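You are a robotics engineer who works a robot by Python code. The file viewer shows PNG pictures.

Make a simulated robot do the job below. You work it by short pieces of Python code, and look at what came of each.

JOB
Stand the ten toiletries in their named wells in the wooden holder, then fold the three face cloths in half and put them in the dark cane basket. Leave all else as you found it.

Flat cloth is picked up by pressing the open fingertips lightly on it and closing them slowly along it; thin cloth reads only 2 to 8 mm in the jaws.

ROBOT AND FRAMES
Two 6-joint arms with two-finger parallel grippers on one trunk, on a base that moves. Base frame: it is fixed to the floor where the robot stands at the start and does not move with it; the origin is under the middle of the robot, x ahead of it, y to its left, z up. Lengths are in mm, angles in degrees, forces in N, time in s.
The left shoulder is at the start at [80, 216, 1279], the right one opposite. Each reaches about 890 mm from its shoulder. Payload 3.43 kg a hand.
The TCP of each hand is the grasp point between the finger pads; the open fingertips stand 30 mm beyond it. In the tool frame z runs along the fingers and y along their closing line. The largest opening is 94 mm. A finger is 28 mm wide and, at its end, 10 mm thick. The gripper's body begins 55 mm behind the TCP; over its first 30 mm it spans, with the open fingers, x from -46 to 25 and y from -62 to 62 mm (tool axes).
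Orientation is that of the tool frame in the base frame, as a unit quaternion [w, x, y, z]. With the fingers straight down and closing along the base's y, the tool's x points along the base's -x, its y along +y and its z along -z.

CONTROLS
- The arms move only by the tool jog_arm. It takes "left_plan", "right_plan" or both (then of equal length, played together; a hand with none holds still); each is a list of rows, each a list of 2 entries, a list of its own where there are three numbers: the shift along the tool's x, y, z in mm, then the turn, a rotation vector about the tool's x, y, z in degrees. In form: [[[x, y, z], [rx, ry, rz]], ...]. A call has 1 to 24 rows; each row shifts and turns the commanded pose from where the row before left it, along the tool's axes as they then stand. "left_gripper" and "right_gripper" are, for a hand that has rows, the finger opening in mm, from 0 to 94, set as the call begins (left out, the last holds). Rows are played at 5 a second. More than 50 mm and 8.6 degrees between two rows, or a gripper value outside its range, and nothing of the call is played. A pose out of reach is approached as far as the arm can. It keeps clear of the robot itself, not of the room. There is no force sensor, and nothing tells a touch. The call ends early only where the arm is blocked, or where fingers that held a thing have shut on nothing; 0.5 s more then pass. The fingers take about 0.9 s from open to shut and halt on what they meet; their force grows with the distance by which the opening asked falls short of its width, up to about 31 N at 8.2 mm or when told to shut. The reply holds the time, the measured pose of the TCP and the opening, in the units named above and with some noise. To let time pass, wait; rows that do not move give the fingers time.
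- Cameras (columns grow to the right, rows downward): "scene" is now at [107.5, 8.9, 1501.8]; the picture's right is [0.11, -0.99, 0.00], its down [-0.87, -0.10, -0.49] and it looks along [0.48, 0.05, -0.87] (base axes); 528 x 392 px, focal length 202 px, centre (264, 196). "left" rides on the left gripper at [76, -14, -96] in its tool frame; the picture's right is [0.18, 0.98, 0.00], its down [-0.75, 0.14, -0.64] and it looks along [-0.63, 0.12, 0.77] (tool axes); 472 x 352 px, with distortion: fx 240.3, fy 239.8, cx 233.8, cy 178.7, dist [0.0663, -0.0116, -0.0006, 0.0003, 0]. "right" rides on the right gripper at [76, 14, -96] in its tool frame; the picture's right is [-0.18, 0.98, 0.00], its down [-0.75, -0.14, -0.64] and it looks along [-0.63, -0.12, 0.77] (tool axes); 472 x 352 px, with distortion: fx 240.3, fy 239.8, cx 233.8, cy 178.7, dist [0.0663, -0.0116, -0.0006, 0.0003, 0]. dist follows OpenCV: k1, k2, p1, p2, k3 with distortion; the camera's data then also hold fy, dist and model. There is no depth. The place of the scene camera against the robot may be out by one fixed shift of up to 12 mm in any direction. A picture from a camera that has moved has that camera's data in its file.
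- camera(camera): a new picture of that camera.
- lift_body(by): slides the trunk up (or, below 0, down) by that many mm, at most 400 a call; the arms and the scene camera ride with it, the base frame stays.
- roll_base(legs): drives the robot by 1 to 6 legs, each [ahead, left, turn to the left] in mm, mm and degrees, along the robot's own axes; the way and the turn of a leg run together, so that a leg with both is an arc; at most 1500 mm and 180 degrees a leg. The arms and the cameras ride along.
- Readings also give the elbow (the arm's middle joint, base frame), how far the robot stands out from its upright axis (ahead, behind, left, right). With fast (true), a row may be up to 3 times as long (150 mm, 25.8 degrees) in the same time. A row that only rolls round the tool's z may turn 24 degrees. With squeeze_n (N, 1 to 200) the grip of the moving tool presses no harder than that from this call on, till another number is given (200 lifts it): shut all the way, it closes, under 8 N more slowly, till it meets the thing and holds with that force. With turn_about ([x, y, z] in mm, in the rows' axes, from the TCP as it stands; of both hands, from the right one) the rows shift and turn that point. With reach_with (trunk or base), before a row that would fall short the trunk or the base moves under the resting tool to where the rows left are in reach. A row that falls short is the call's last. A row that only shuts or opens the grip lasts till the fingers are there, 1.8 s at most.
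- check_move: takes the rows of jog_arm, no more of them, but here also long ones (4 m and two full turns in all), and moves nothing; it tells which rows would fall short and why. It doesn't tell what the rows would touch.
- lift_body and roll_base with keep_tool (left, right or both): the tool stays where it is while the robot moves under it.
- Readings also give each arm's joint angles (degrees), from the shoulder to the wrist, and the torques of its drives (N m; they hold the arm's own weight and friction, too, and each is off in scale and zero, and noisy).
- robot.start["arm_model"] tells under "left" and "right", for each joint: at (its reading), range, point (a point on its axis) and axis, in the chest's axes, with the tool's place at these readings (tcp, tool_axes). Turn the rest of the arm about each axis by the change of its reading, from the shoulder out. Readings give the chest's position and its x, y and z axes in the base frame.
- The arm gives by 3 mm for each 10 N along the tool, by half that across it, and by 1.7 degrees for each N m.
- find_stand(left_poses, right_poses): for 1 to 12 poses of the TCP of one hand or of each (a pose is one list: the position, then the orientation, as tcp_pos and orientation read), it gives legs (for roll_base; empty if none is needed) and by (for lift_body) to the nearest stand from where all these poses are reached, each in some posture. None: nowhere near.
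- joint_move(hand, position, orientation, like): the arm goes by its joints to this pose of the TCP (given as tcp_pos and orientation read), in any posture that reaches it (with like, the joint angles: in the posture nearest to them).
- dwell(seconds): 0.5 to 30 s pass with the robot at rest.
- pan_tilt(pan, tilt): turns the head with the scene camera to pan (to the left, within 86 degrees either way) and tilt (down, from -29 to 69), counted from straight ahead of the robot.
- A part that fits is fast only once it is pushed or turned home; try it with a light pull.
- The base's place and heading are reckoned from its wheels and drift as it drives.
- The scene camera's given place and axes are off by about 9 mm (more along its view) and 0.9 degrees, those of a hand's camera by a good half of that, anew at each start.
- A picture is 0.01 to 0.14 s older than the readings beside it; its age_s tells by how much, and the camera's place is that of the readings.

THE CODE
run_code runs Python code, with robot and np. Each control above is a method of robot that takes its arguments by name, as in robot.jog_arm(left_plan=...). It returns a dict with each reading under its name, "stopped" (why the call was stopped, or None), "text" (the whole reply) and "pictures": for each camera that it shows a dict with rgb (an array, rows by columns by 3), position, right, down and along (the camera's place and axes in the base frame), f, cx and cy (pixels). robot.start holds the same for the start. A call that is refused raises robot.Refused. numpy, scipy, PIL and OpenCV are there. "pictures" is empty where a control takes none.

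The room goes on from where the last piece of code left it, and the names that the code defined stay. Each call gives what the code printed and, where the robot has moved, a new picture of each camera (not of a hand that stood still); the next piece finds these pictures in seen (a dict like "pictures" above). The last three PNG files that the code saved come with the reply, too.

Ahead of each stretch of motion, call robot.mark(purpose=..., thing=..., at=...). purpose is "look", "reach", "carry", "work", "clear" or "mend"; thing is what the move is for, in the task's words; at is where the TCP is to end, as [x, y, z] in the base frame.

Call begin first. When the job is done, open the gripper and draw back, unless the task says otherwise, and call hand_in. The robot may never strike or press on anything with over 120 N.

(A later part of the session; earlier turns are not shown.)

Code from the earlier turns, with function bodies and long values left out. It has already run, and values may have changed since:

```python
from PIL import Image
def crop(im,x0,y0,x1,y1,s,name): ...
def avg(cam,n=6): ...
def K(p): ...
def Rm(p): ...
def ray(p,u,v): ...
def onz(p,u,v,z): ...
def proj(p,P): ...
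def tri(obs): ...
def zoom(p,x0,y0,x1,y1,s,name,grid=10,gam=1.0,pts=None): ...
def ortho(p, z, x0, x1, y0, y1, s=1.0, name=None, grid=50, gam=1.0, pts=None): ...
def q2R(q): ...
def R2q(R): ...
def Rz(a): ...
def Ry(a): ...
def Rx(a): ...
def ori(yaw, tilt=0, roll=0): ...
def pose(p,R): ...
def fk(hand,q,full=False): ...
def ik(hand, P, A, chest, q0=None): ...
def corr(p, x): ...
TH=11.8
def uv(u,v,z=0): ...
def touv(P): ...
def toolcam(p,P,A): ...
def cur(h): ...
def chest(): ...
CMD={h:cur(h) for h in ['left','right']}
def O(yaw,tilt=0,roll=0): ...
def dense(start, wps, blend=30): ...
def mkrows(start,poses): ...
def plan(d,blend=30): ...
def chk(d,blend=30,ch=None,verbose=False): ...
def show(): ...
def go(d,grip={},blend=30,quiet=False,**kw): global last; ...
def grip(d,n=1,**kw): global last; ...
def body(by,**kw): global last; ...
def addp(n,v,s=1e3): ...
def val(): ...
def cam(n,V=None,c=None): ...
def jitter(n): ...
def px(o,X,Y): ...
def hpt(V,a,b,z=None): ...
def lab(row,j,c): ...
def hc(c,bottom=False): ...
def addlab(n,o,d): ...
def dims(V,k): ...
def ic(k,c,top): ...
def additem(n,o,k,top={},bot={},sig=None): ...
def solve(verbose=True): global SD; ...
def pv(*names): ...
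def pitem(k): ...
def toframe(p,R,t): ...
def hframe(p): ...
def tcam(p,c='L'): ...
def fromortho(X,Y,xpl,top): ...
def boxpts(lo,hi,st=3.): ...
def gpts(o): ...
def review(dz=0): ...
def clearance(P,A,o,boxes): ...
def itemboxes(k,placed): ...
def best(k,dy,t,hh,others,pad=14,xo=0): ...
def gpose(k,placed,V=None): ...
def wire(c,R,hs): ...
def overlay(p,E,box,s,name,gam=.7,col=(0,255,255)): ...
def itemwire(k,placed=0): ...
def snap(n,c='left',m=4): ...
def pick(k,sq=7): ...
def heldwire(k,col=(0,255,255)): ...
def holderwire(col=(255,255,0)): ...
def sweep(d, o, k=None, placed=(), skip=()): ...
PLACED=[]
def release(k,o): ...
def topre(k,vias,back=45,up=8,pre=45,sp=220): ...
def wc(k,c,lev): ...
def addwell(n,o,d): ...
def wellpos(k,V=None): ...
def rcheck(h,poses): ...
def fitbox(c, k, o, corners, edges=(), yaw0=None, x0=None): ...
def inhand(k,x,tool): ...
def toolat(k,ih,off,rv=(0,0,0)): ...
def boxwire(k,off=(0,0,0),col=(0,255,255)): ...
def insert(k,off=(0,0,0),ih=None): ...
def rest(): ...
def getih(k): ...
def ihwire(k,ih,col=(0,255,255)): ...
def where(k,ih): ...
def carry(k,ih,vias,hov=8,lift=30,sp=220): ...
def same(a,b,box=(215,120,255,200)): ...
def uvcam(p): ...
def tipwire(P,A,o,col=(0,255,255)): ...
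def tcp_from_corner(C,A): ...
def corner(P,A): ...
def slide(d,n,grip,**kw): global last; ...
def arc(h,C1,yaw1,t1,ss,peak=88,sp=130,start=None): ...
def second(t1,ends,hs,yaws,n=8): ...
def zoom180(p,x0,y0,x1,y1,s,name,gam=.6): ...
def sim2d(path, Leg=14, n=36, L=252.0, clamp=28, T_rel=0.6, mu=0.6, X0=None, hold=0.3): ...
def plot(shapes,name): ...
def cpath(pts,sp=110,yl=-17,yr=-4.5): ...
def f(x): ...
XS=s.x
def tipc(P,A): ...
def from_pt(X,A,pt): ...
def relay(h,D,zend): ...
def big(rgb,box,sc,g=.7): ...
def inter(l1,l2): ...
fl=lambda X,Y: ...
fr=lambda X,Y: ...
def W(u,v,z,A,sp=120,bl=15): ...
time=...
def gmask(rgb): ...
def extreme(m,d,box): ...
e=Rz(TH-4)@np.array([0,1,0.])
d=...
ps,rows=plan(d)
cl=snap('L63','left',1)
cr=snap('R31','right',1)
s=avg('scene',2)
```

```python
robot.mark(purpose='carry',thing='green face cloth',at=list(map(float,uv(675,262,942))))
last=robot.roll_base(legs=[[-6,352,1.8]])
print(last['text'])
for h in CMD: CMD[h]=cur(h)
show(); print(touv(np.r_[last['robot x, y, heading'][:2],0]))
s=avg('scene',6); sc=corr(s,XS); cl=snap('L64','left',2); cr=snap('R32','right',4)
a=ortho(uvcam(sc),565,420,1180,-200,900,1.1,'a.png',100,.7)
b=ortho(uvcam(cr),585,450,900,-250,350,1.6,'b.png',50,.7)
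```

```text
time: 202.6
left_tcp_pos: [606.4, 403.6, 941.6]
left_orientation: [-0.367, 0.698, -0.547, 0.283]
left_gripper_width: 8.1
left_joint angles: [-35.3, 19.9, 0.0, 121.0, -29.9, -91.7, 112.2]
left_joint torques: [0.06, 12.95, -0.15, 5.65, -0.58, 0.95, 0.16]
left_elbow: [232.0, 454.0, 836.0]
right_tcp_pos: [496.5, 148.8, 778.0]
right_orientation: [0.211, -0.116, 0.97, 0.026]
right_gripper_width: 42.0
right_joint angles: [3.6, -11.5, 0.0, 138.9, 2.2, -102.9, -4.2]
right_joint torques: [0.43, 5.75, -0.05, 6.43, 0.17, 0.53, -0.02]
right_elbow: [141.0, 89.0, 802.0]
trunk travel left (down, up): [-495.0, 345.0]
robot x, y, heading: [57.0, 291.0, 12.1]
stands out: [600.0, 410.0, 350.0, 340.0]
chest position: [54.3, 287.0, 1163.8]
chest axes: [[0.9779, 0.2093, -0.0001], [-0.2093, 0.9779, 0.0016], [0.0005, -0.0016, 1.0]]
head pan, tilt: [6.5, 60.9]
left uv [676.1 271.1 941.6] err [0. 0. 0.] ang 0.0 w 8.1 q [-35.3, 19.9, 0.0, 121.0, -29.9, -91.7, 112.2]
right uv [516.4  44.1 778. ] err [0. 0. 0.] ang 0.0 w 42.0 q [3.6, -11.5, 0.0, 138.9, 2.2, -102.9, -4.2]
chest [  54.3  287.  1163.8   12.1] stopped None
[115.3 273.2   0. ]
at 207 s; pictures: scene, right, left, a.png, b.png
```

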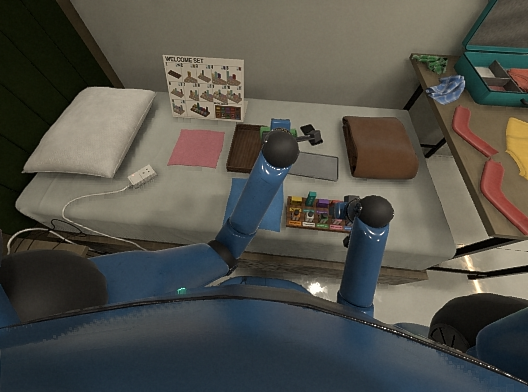

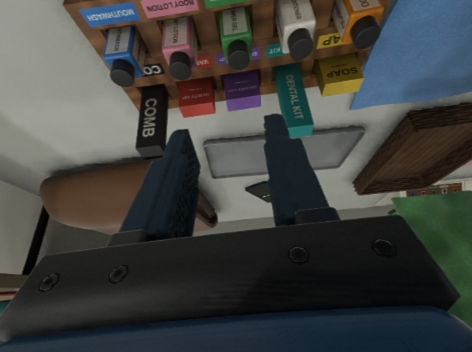

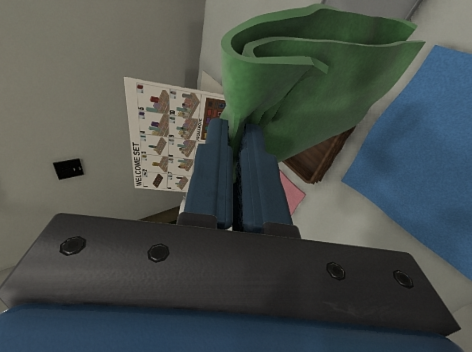

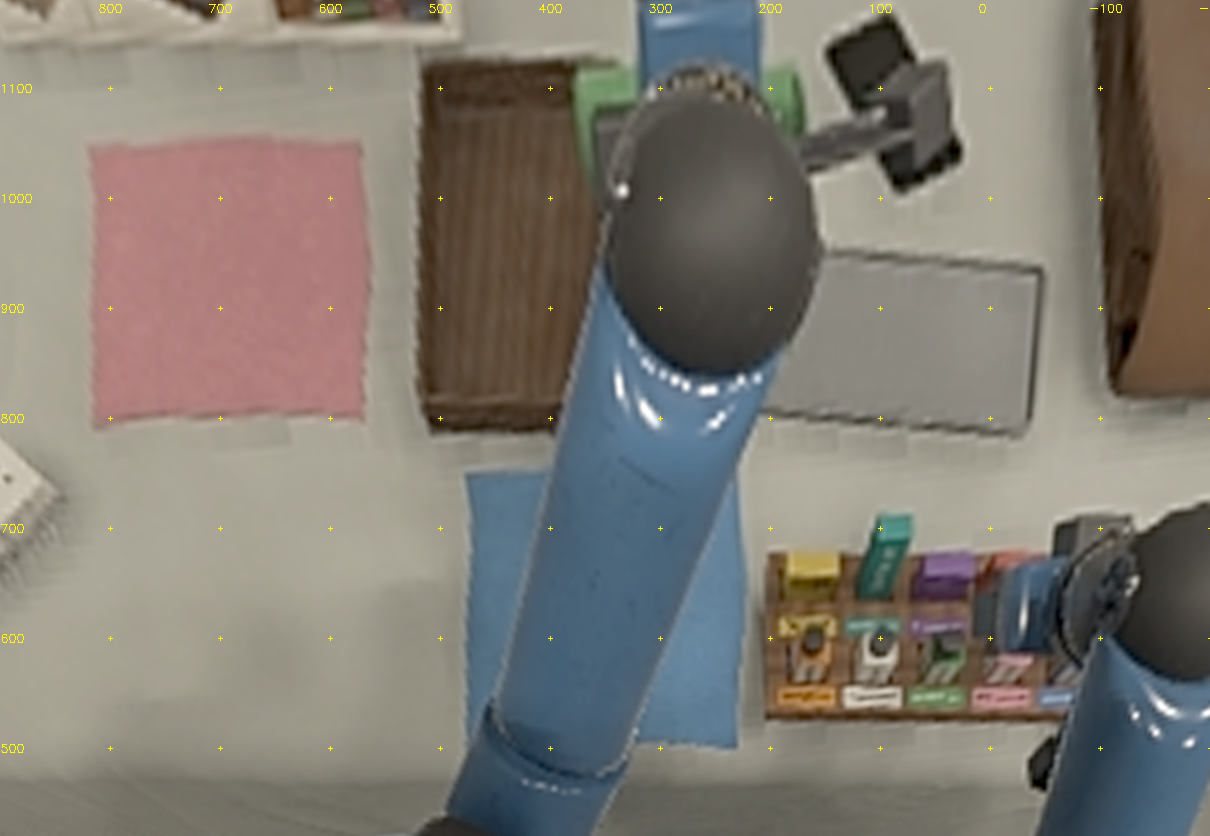

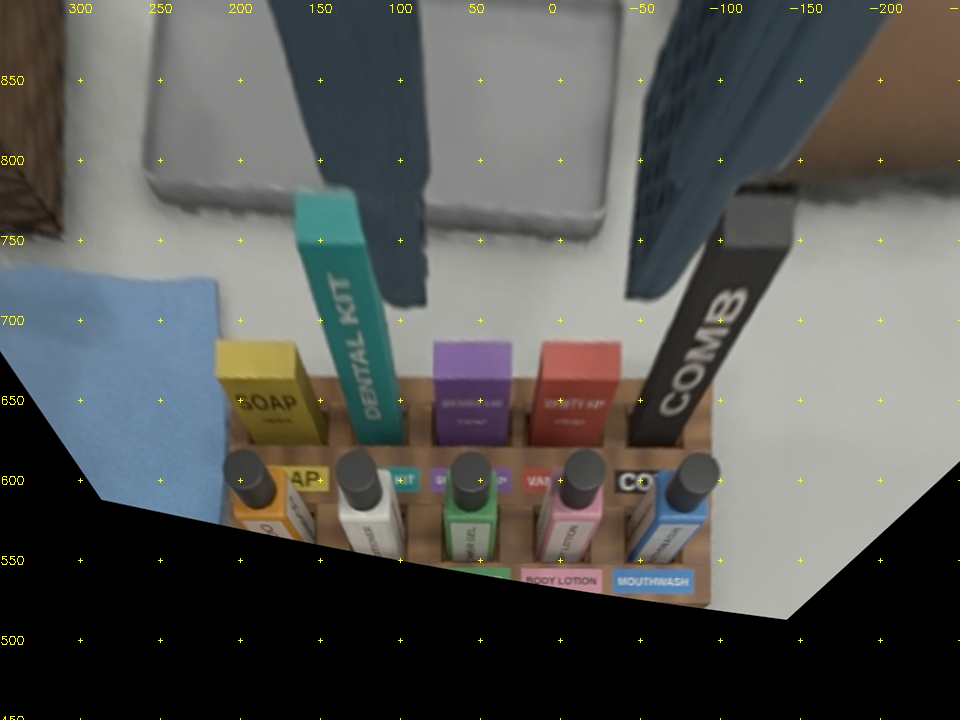

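```python
cl=snap('L64','left',4); cr=snap('R32','right',4)
Image.fromarray(big(cr['rgb'],(360,160,472,310),6,.6)).save('a.png')
Image.fromarray(big(cl['rgb'],(200,0,472,190),4,.6)).save('b.png')
print('tips',touv(tipc(*cur('left'))))
for a_ in [(426,40),(417,25)]:
    X,res=tri([(cl,*a_),(cr,391,198)]); print(touv(X),res)
```

```text
tips [700.7 272.1 924.5]
[702.3 213.9 741.1] [array([ 0.1, -0.3]), array([ 0.2, -0.1])]
[712.3 212.1 740. ] [array([-0.6,  8.5]), array([-5.5,  2.1])]
at 207 s; pictures: a.png, b.png
```

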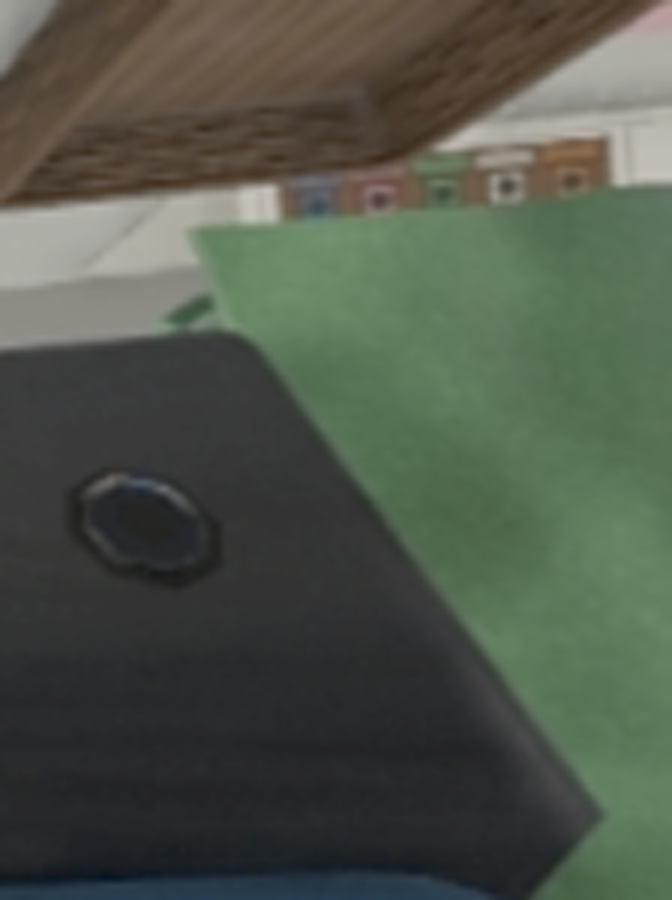

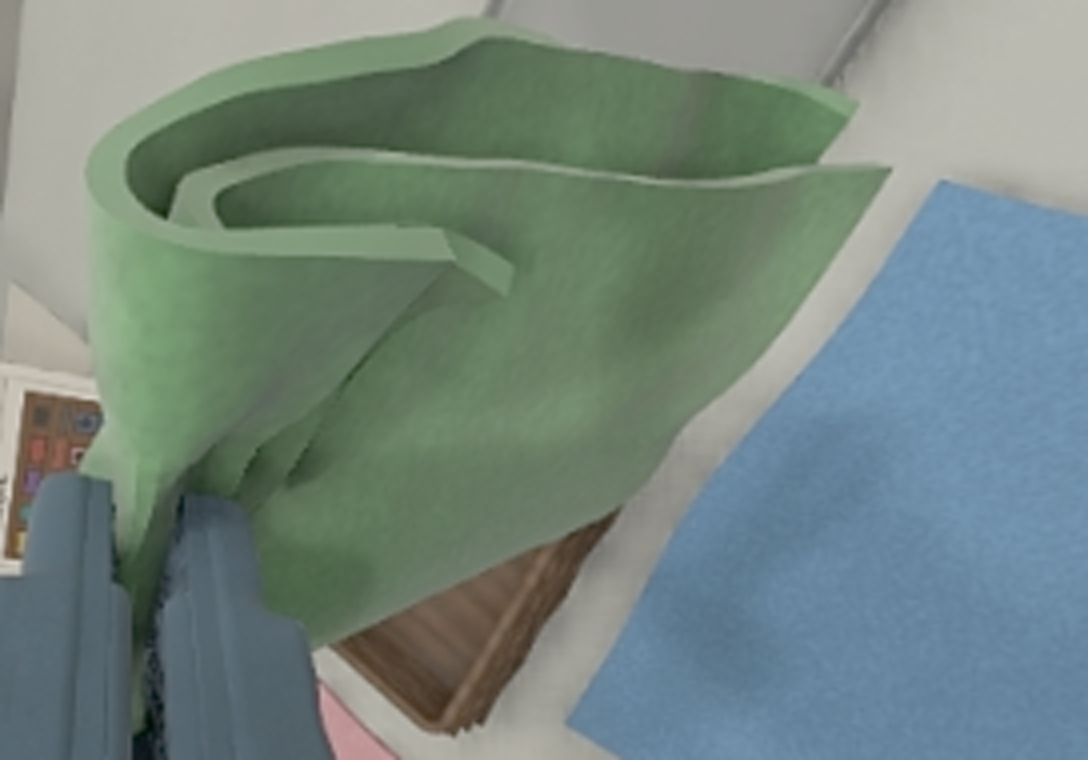

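```python
Ab=O(90,0,-58)
d={'left':[W(860,385,922,O(90,0,-56),220,60),W(1046,423,918,Ab,170)],'right':[W(520,250,795,O(0,28),150)]}
chk(d); ps,rows=plan(d); t=robot.check_move(left_plan=rows['left'],right_plan=rows['right'])['text']; print(t)
ch=chest()+[0,0,-150,0]
for (u,z,r) in [(1046,768,-58),(990,715,-48),(930,665,-32),(868,622,-15),(872,572,-12)]:
    w=W(u,423,z,O(90,0,r)); print(u,z,ik('left',w[0],w[1],ch,[0,40,0,50,0,-60,90]))
if 'every row' in t:
    robot.mark(purpose='carry',thing='green face cloth',at=list(map(float,d['left'][-1][0]-[0,0,150])))
    go(d); body(-150)
    time.sleep(.5)
    cl=snap('L65','left',1); cr=snap('R33','right',1); s=avg('scene',2)
    Image.fromarray(big(s['rgb'],(170,50,330,210),6)).save('a.png')
    Image.fromarray(big(cl['rgb'],(150,0,472,240),3.2,.6)).save('b.png')
    Image.fromarray(big(cr['rgb'],(230,60,472,260),4,.6)[::-1,::-1]).save('c.png')
```

```text
left 11 rows maxerr 0.0 min [-31.9  20.8   0.   35.5 -27.2 -89.9  97.8] max [ -5.8  63.    0.  119.3  -6.9 -40.8 110.5] end [ -5.8  63.    0.   35.5  -7.1 -40.8  98.3]
right 11 rows maxerr 0.0 min [ -41.7  -11.6    0.   134.5  -19.9 -112.6   -1.8] max [   0.8    0.9    0.   140.5    1.  -103.    30.6] end [ -41.7    0.9    0.   134.5  -19.9 -112.6   30.6]
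every row is in reach
1046 768 (array([ -5.8,  63. ,   0. ,  35.5,  -7.1, -40.8,  98.3]), np.float64(1.6487649303046927e-12))
990 715 (array([ -6. ,  53. ,   0. ,  52. ,  -5.1, -57.3,  96.6]), np.float64(3.942493171056047e-13))
930 665 (array([ -6.1,  50.4,   0. ,  55.7,  -3.2, -74.3,  95.8]), np.float64(2.882182292955179e-13))
868 622 (array([ -6.1,  50.3,   0. ,  53.2,  -1.5, -88.6,  95.7]), np.float64(2.426661184636082e-13))
872 572 (array([ -6. ,  55. ,   0. ,  35.5,  -1.2, -78.5,  95.8]), np.float64(4.762313322274222e-13))
left uv [1021.   424.   933.9] err [0.2 1.  0. ] ang 0.3 w 8.1 q [-5.8, 63.1, 0.0, 35.4, -6.8, -41.0, 98.2]
right uv [505.5 251.4 820.9] err [-0.7  1.3 -0.6] ang 0.3 w 42.0 q [-41.9, 0.7, 0.0, 134.6, -20.2, -112.4, 30.4]
chest [  54.1  288.7 1163.9   12.1] stopped None
left uv [1021.   423.7  785. ] err [0.3 0.7 1.1] ang 0.3 w 8.1 q [-5.8, 63.0, 0.0, 35.6, -6.9, -40.8, 98.2]
right uv [505.4 251.3 672.1] err [-0.8  1.1  0.6] ang 0.4 w 42.0 q [-41.9, 0.8, 0.0, 134.7, -20.2, -112.6, 30.3]
chest [  53.8  288.7 1013.7   12.1] stopped None
at 213 s; pictures: scene, right, left, a.png, b.png, c.png
```

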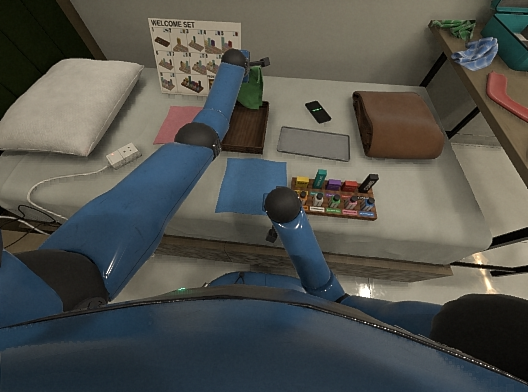

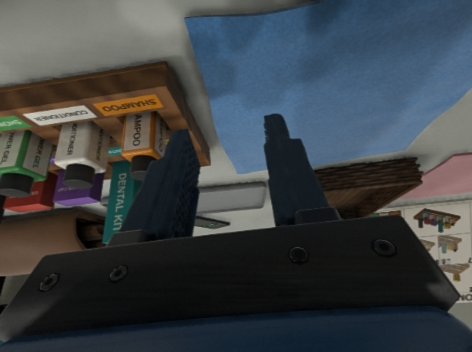

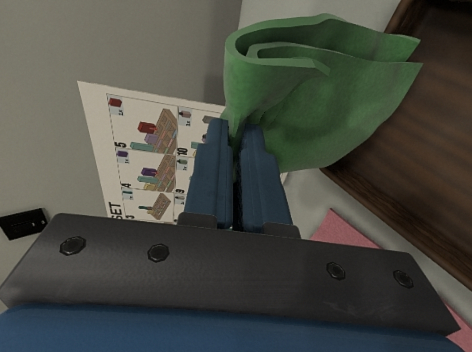

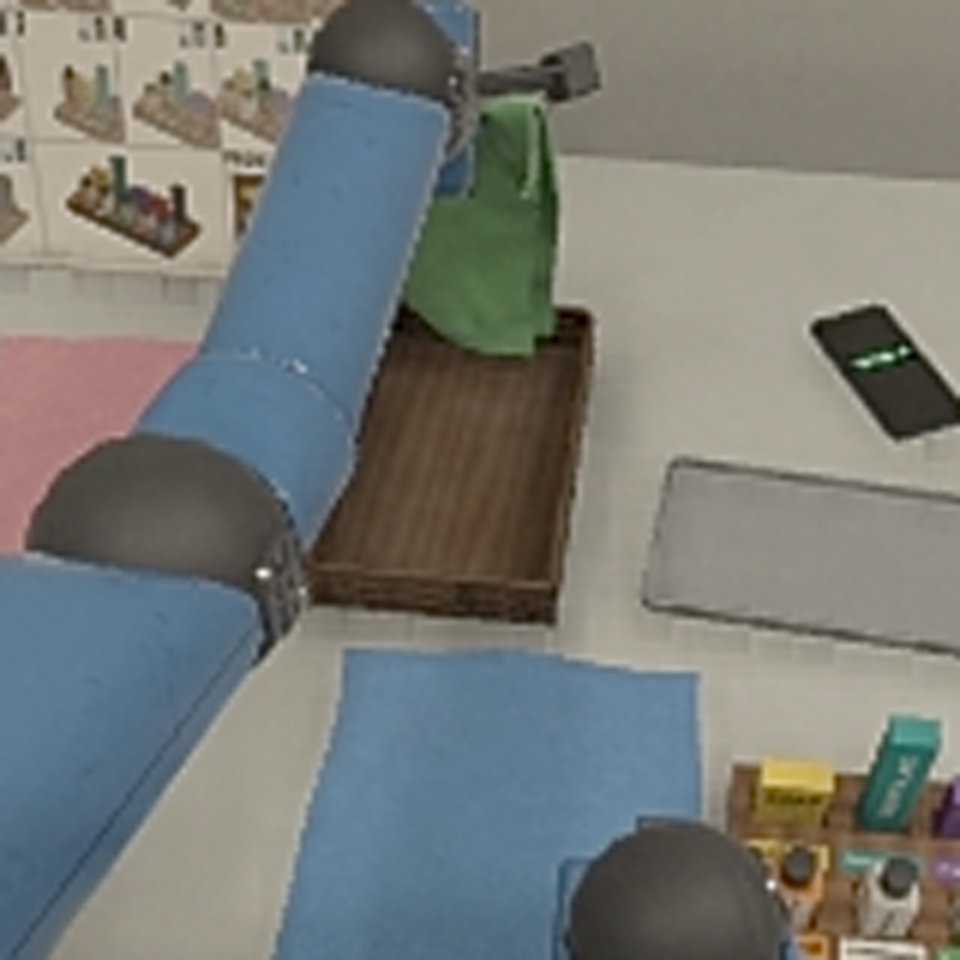

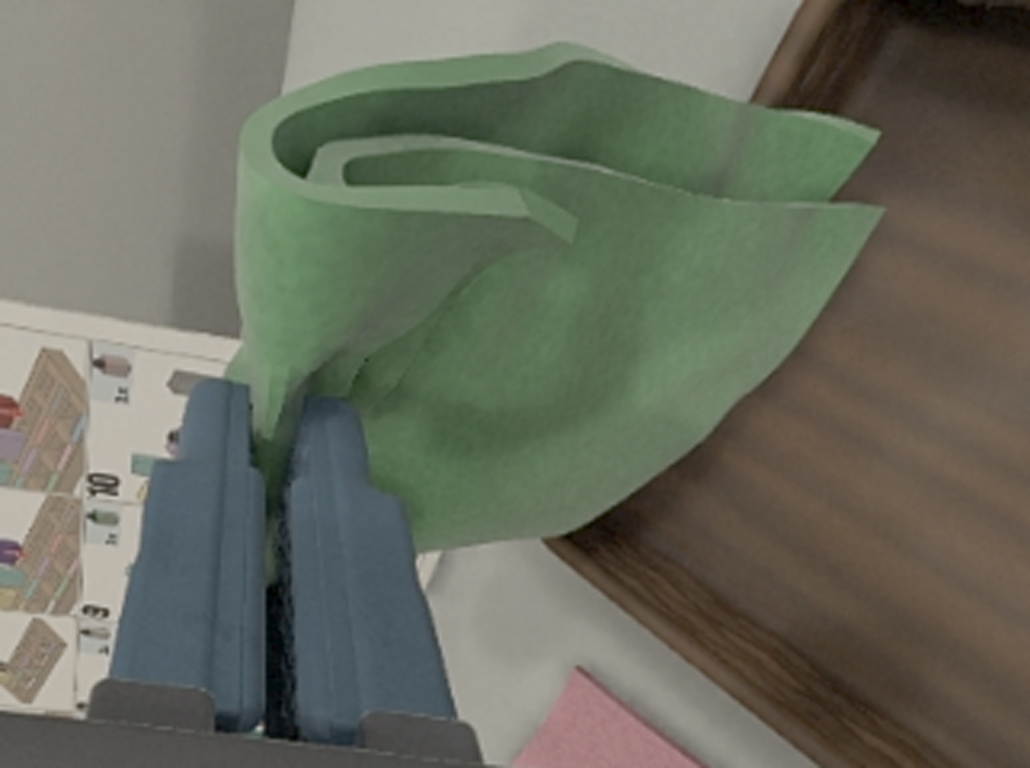

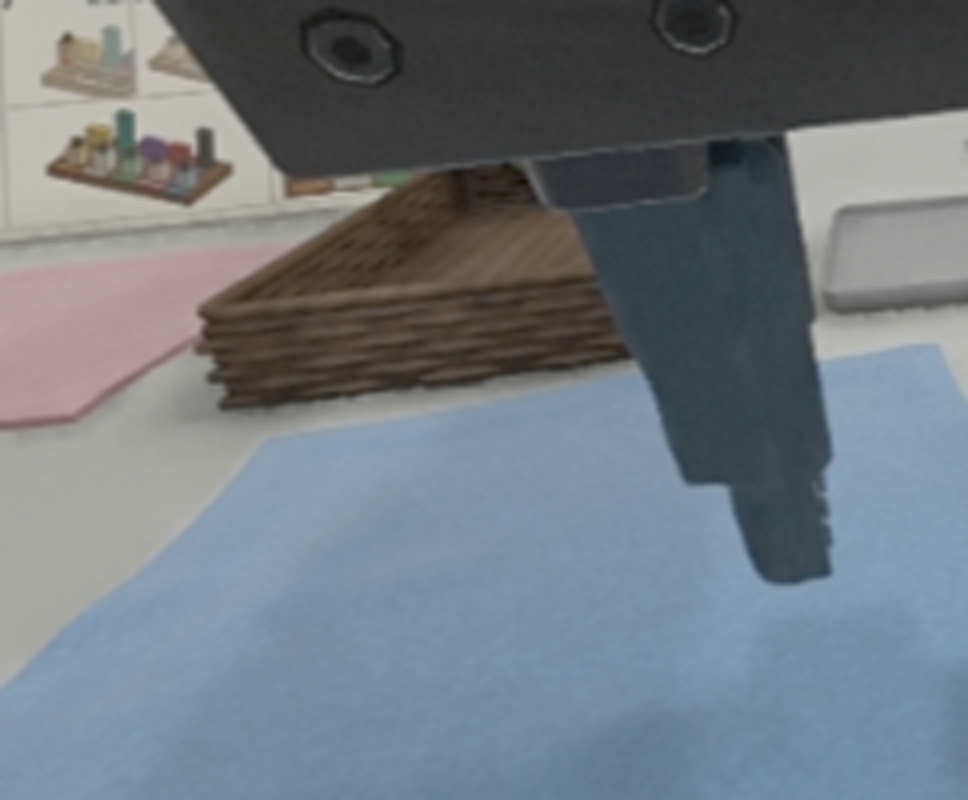

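```python
cl=snap('L65','left',4); s=avg('scene',6); sc=corr(s,XS)
Image.fromarray(big(s['rgb'],(215,85,280,160),14,.6)).save('a.png')
Image.fromarray(big(cl['rgb'],(230,0,472,260),4,.55)).save('b.png')
a=ortho(uvcam(sc),600,720,1140,280,580,2.2,'c.png',50,.6)
```

```text
at 213 s; pictures: a.png, b.png, c.png
```

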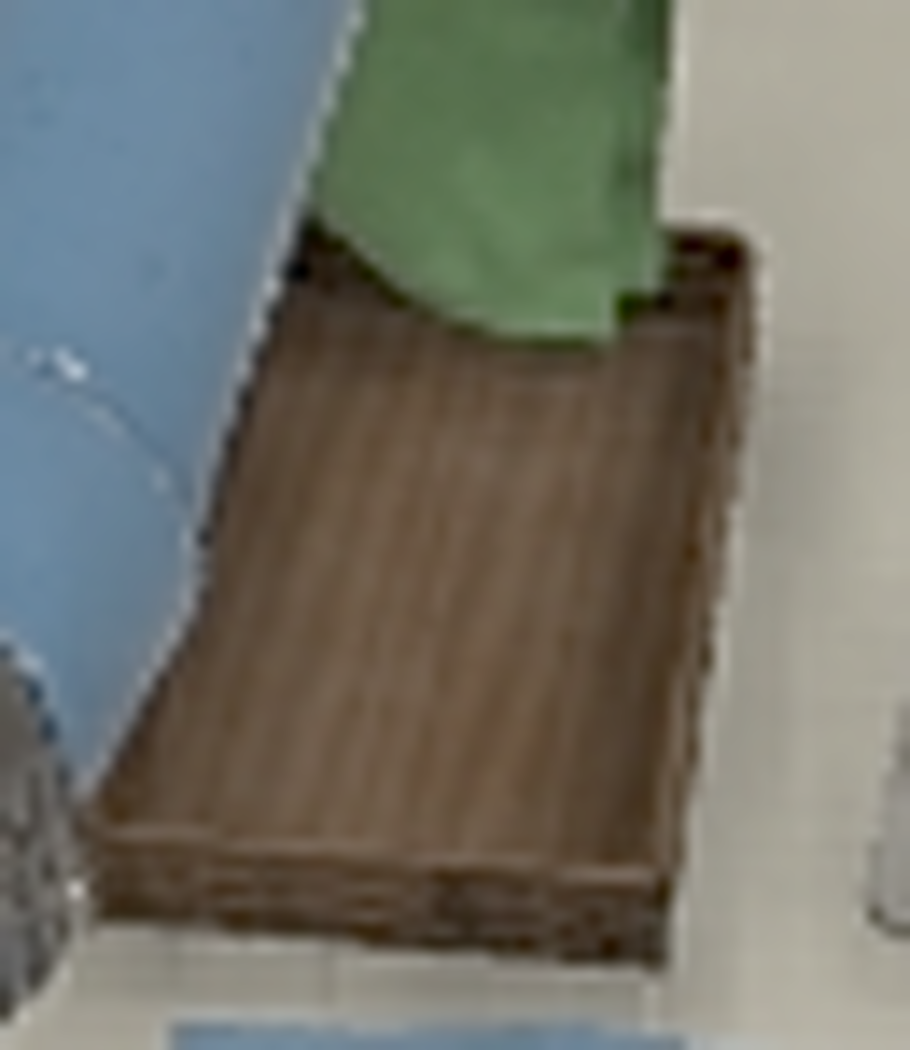

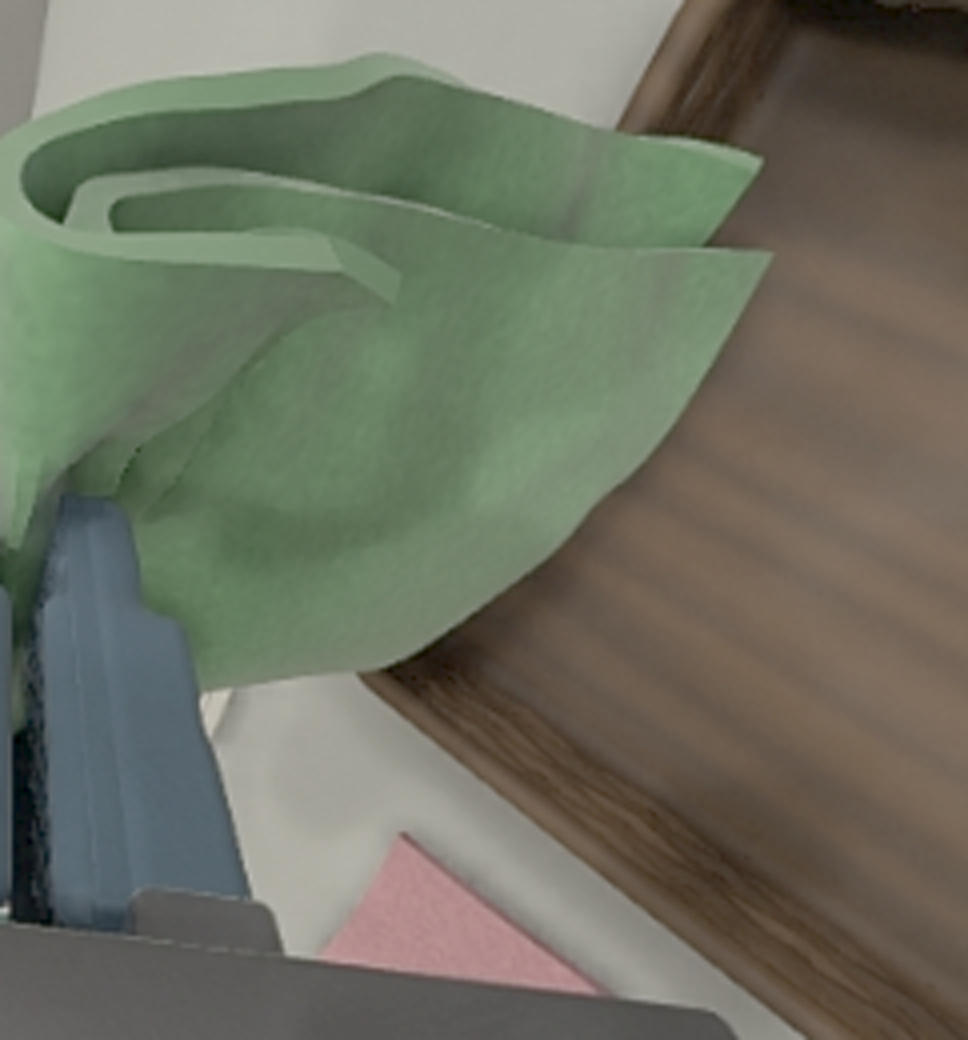

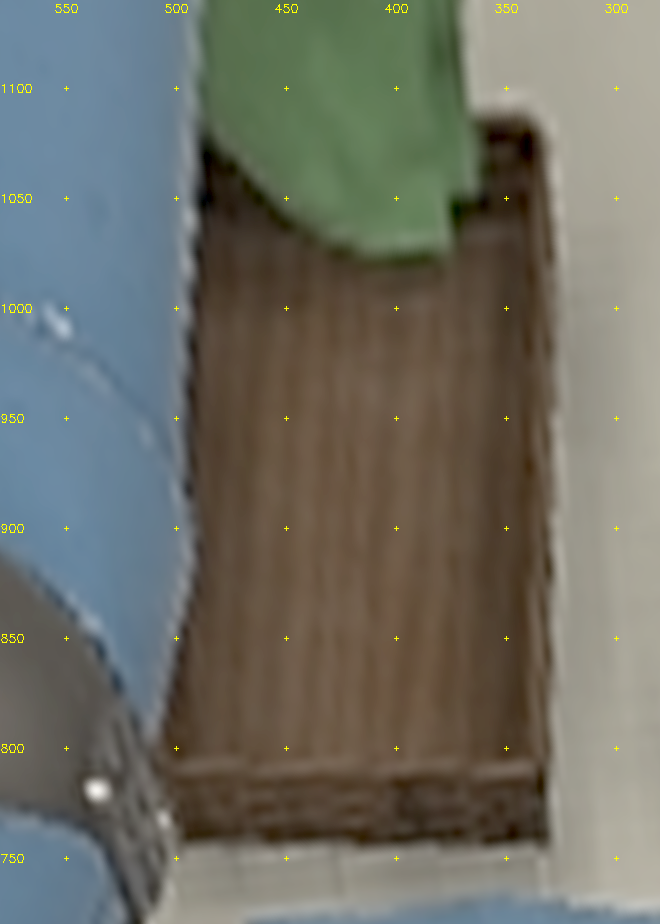

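```python
S=lambda X,Y:(215+X/14-.5,85+Y/14-.5); Lp=lambda X,Y:(230+X/4-.5,Y/4-.5)
for a_,b_ in [((773,252),(614,342)),((764,159),(660,292))]:
    X,res=tri([(cl,*Lp(*a_)),(sc,*S(*b_))]); print(touv(X),res)
for a_ in [(360,678),(806,1038),(622,125),(685,0)]: print('rim',touv(onz(cl,*Lp(*a_),600)))
for a_ in [(640,465),(550,552),(470,620),(390,665),(205,690)]: print(a_,[touv(onz(cl,*Lp(*a_),z)).round() for z in (580,600,620,650)])
print(touv(sc['position']))
```

```text
[1047.8  377.9  582.9] [array([ 0., -0.]), array([-0., -0.])]
[1052.4  362.5  600.4] [array([ 0.1, -0.2]), array([-0., -0.])]
rim [1075.2  509.4  600. ]
rim [940.7 511.8 600. ]
rim [1082.9  363.2  600. ]
rim [1083.5  342.2  600. ]
(640, 465) [array([1047.,  426.,  580.]), array([1040.,  420.,  600.]), array([1032.,  415.,  620.]), array([1021.,  406.,  650.])]
(550, 552) [array([1054.,  455.,  580.]), array([1046.,  447.,  600.]), array([1038.,  439.,  620.]), array([1026.,  427.,  650.])]
(470, 620) [array([1064.,  484.,  580.]), array([1055.,  474.,  600.]), array([1046.,  463.,  620.]), array([1033.,  448.,  650.])]
(390, 665) [array([1079.,  512.,  580.]), array([1069.,  499.,  600.]), array([1059.,  487.,  620.]), array([1044.,  469.,  650.])]
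(205, 690) [array([1143.,  572.,  580.]), array([1128.,  555.,  600.]), array([1114.,  539.,  620.]), array([1091.,  513.,  650.])]
[ 212.5  277.7 1233.5]
at 213 s; pictures: none, as the robot has not moved
```

```python
d={'left':[W(1022,413,744,O(90,0,-54),110,12),W(978,415,700,O(90,0,-44),110,12),W(928,418,658,O(90,0,-30),110,12),W(878,420,622,O(90,0,-14),110)]}
chk(d)
robot.mark(purpose='carry',thing='green face cloth',at=list(map(float,d['left'][-1][0])))
go(d)
cl=snap('L66','left',3); s=avg('scene',4); sc=corr(s,XS); cr=snap('R34','right',2)
Image.fromarray(big(s['rgb'],(190,70,300,180),9,.6)).save('a.png')
Image.fromarray(big(cl['rgb'],(0,0,472,260),2.6,.55)).save('b.png')
Image.fromarray(big(cr['rgb'],(260,100,472,260),5,.6)[::-1,::-1]).save('c.png')
```

```text
left 10 rows maxerr 0.0 min [ -6.9  51.7   0.   38.7  -7.2 -86.1  96. ] max [ -6.3  61.1   0.   52.8  -1.5 -43.6  98.6] end [ -6.4  54.1   0.   45.8  -1.5 -86.1  96. ]
left uv [871.4 420.9 650.9] err [ 0.4  1.  -0.2] ang 0.3 w 7.6 q [-6.3, 53.9, 0.0, 46.2, -1.4, -86.0, 96.0]
right uv [505.6 251.3 671.4] err [-0.6  1.2 -0.1] ang 0.3 w 42.0 q [-41.9, 0.8, 0.0, 134.7, -20.2, -112.5, 30.4]
chest [  54.   288.8 1013.7   12.1] stopped None
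at 216 s; pictures: scene, left, a.png, b.png, c.png
```

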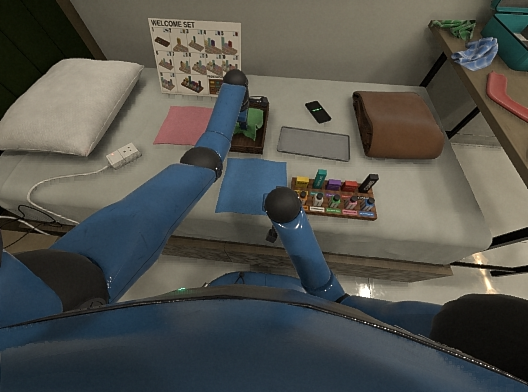

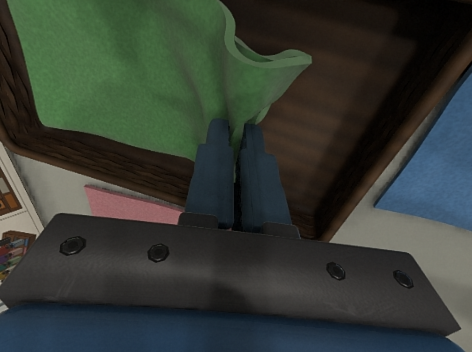

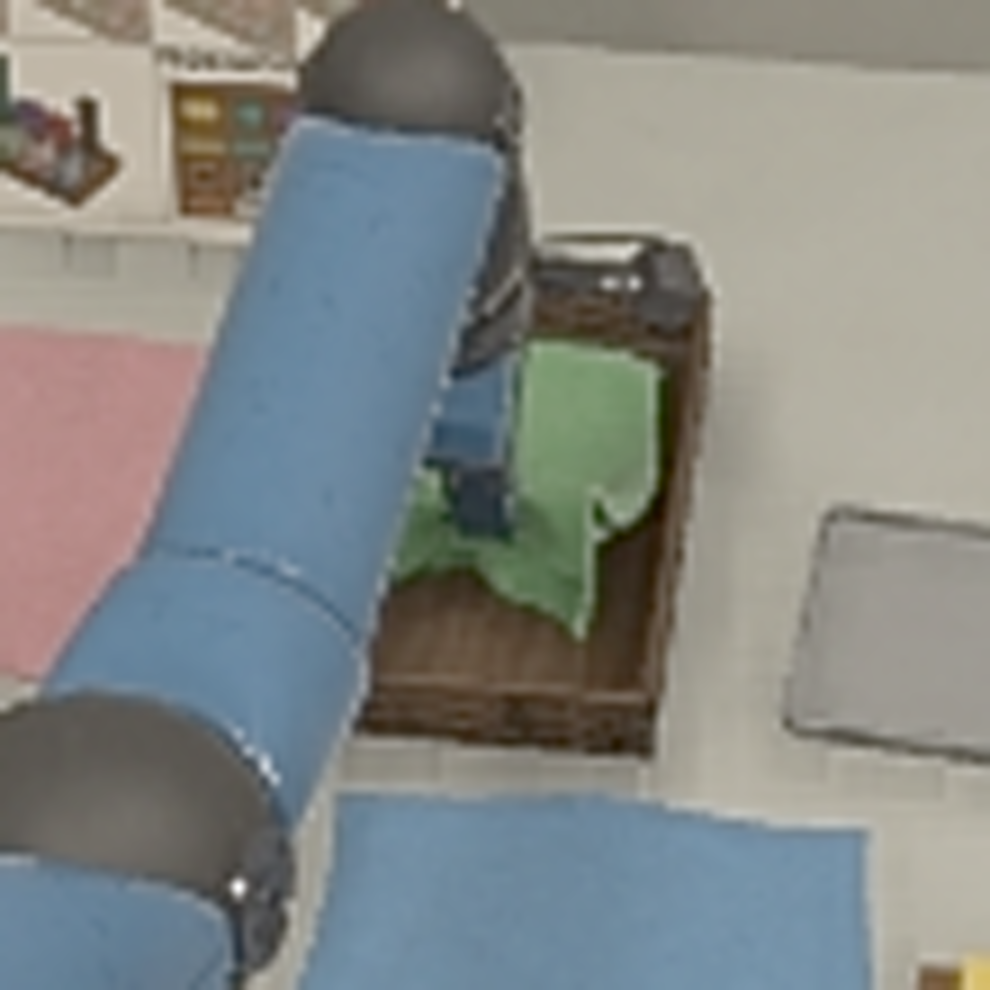

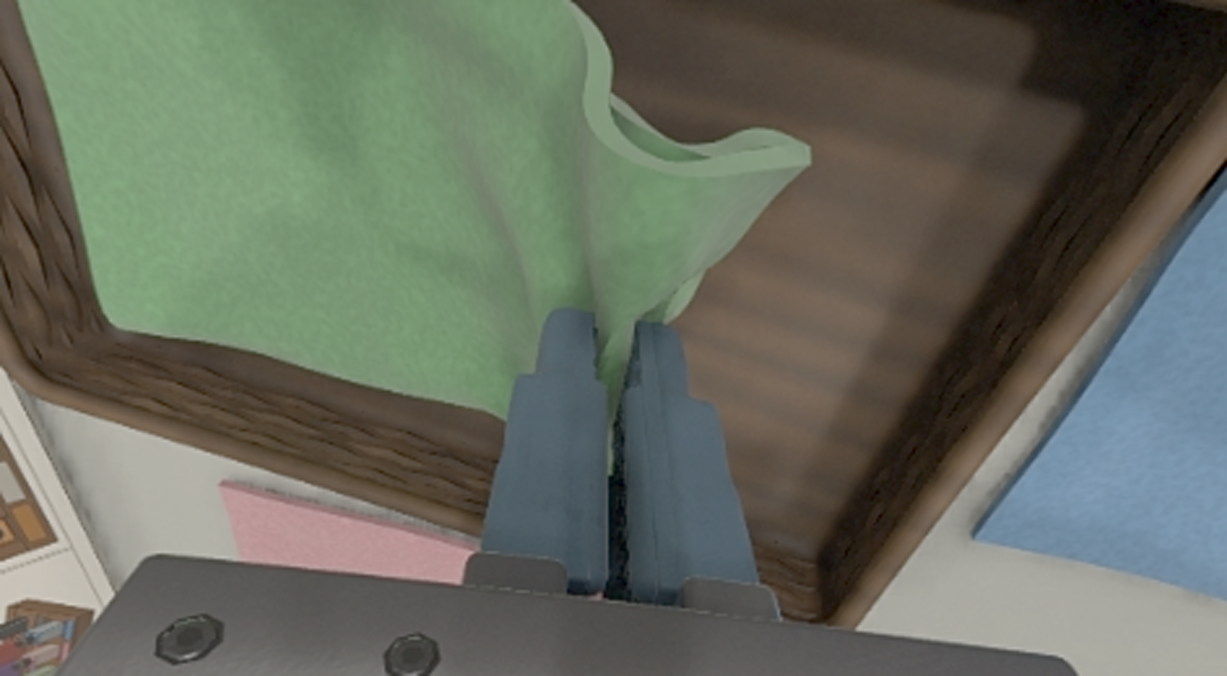

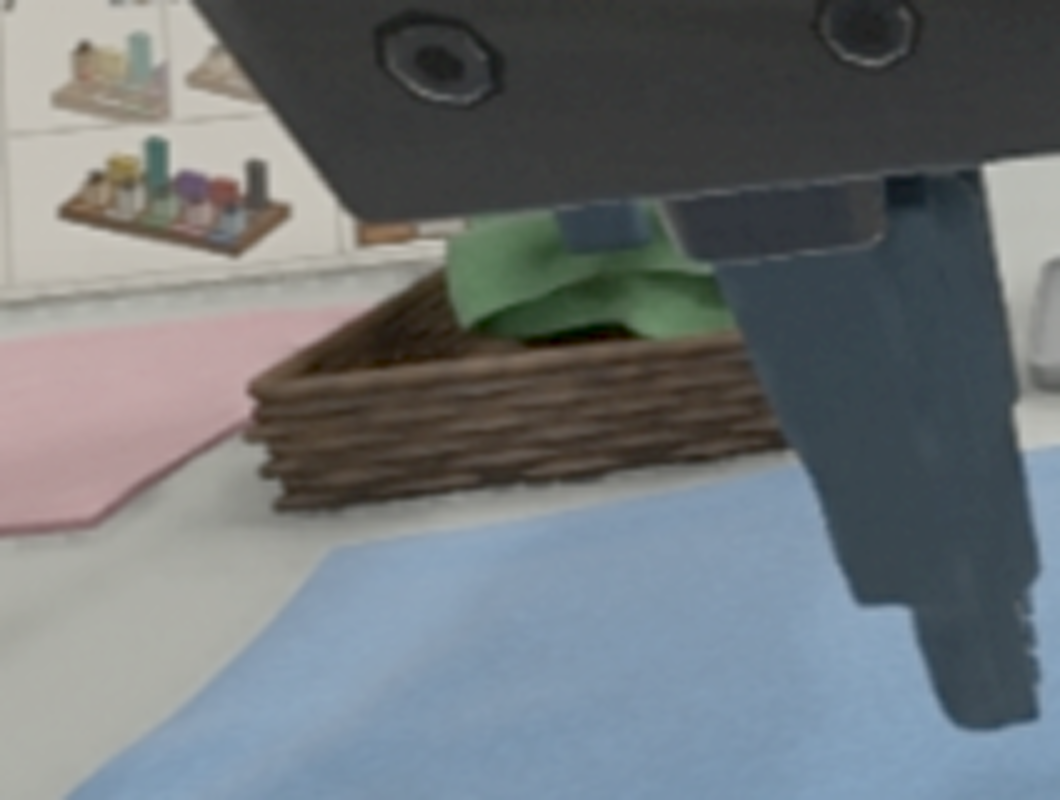

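```python
Ae=O(90,0,-12)
d={'left':[W(860,421,610,O(90,0,-13),80,8),W(867,421,579,Ae,70)]}
chk(d)
robot.mark(purpose='carry',thing='green face cloth',at=list(map(float,d['left'][-1][0])))
go(d)
robot.mark(purpose='clear',thing='green face cloth',at=list(map(float,CMD['left'][0]+Rz(TH)@[-14,0,0])))
slide({'left':Rz(TH)@np.array([-14,0,0.])},3,46,squeeze_n=20)
cl=snap('L67','left',3); s=avg('scene',4); sc=corr(s,XS)
Image.fromarray(big(s['rgb'],(190,70,300,180),9,.6)).save('a.png')
Image.fromarray(big(cl['rgb'],(0,0,472,260),2.6,.55)).save('b.png')
```

```text
left 4 rows maxerr 0.0 min [ -6.4  50.6   0.   40.6  -1.4 -87.6  96. ] max [ -6.3  53.1   0.   49.7  -1.3 -81.7  96.1] end [ -6.3  53.1   0.   40.6  -1.3 -81.7  96.1]
left uv [861.7 421.2 611.3] err [0.9 0.4 3. ] ang 0.7 w 7.6 q [-6.2, 52.6, 0.0, 41.8, -0.9, -81.8, 96.0]
right uv [505.  251.1 671.8] err [-1.1  0.9  0.3] ang 0.3 w 42.0 q [-41.9, 0.7, 0.0, 134.7, -20.2, -112.4, 30.4]
chest [  53.3  288.4 1013.8   12.1] stopped None
left uv [846.6 421.7 607.8] err [-0.3  0.6 -0.5] ang 0.2 w 45.6 q [-6.4, 48.7, 0.0, 49.1, -1.3, -85.8, 96.2]
right uv [505.7 251.3 671.5] err [-0.5  1.2  0. ] ang 0.2 w 42.0 q [-41.9, 0.8, 0.0, 134.7, -20.2, -112.5, 30.4]
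chest [  54.2  288.8 1013.7   12.1] stopped None
at 218 s; pictures: scene, left, a.png, b.png
```

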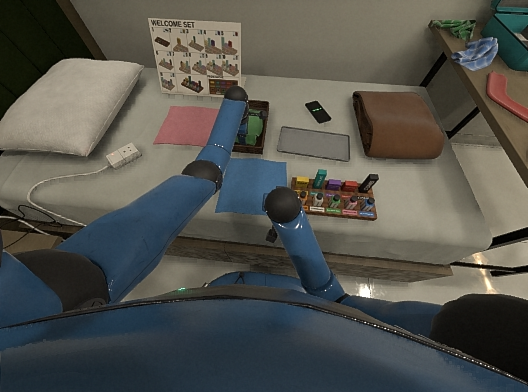

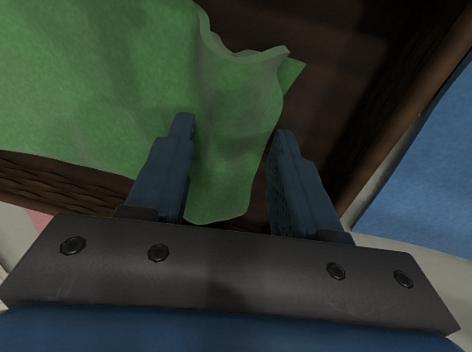

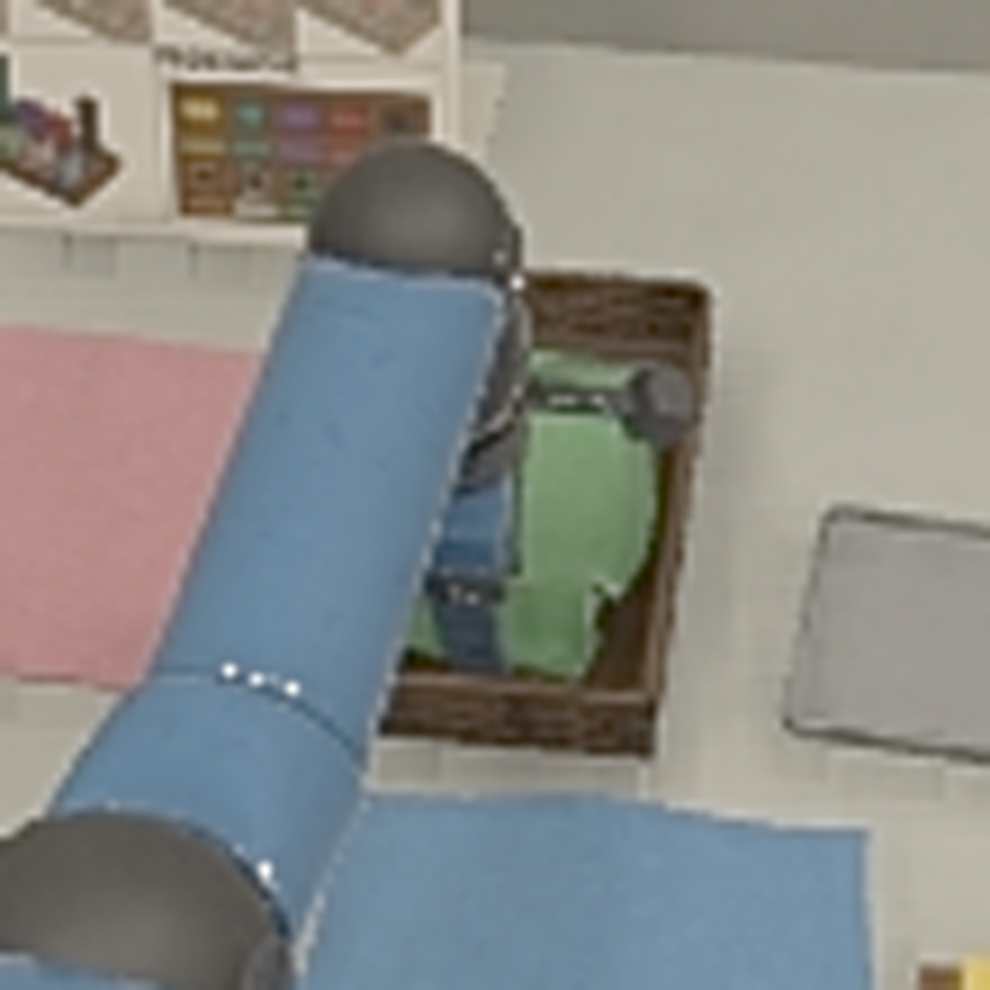

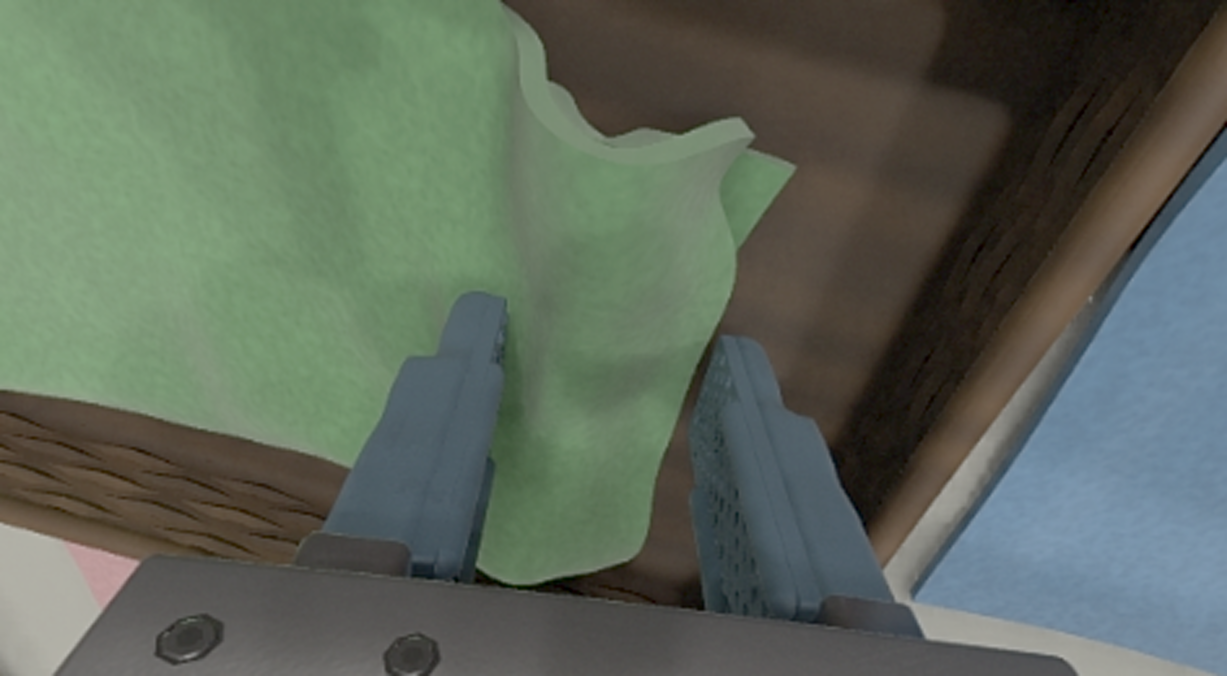

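```python
c66=cam('L66'); c65=cam('L65')
P26=lambda X,Y:(X/2.6-.5,Y/2.6-.5)
X,res=tri([(cl,*P26(1008,103)),(c66,*P26(1085,110))]); print('floor shadow corner',touv(X),res)
a=ortho(uvcam(cl),573,770,960,320,530,4,'a.png',25,.5)
Image.fromarray(big(cl['rgb'],(150,20,400,240),4.5,.5)).save('b.png')
P,A=cur('left')
for y in (-33,-23,23,33): print(y,touv(P+A@[0,y,30]))
```

```text
floor shadow corner [799.3 356.1 580.2] [array([-0.4,  1.3]), array([ 0.4, -1. ])]
-33 [885.2 421.8 585.4]
-23 [875.4 421.8 583.3]
23 [830.4 421.7 573.6]
33 [820.6 421.6 571.6]
at 218 s; pictures: a.png, b.png
```

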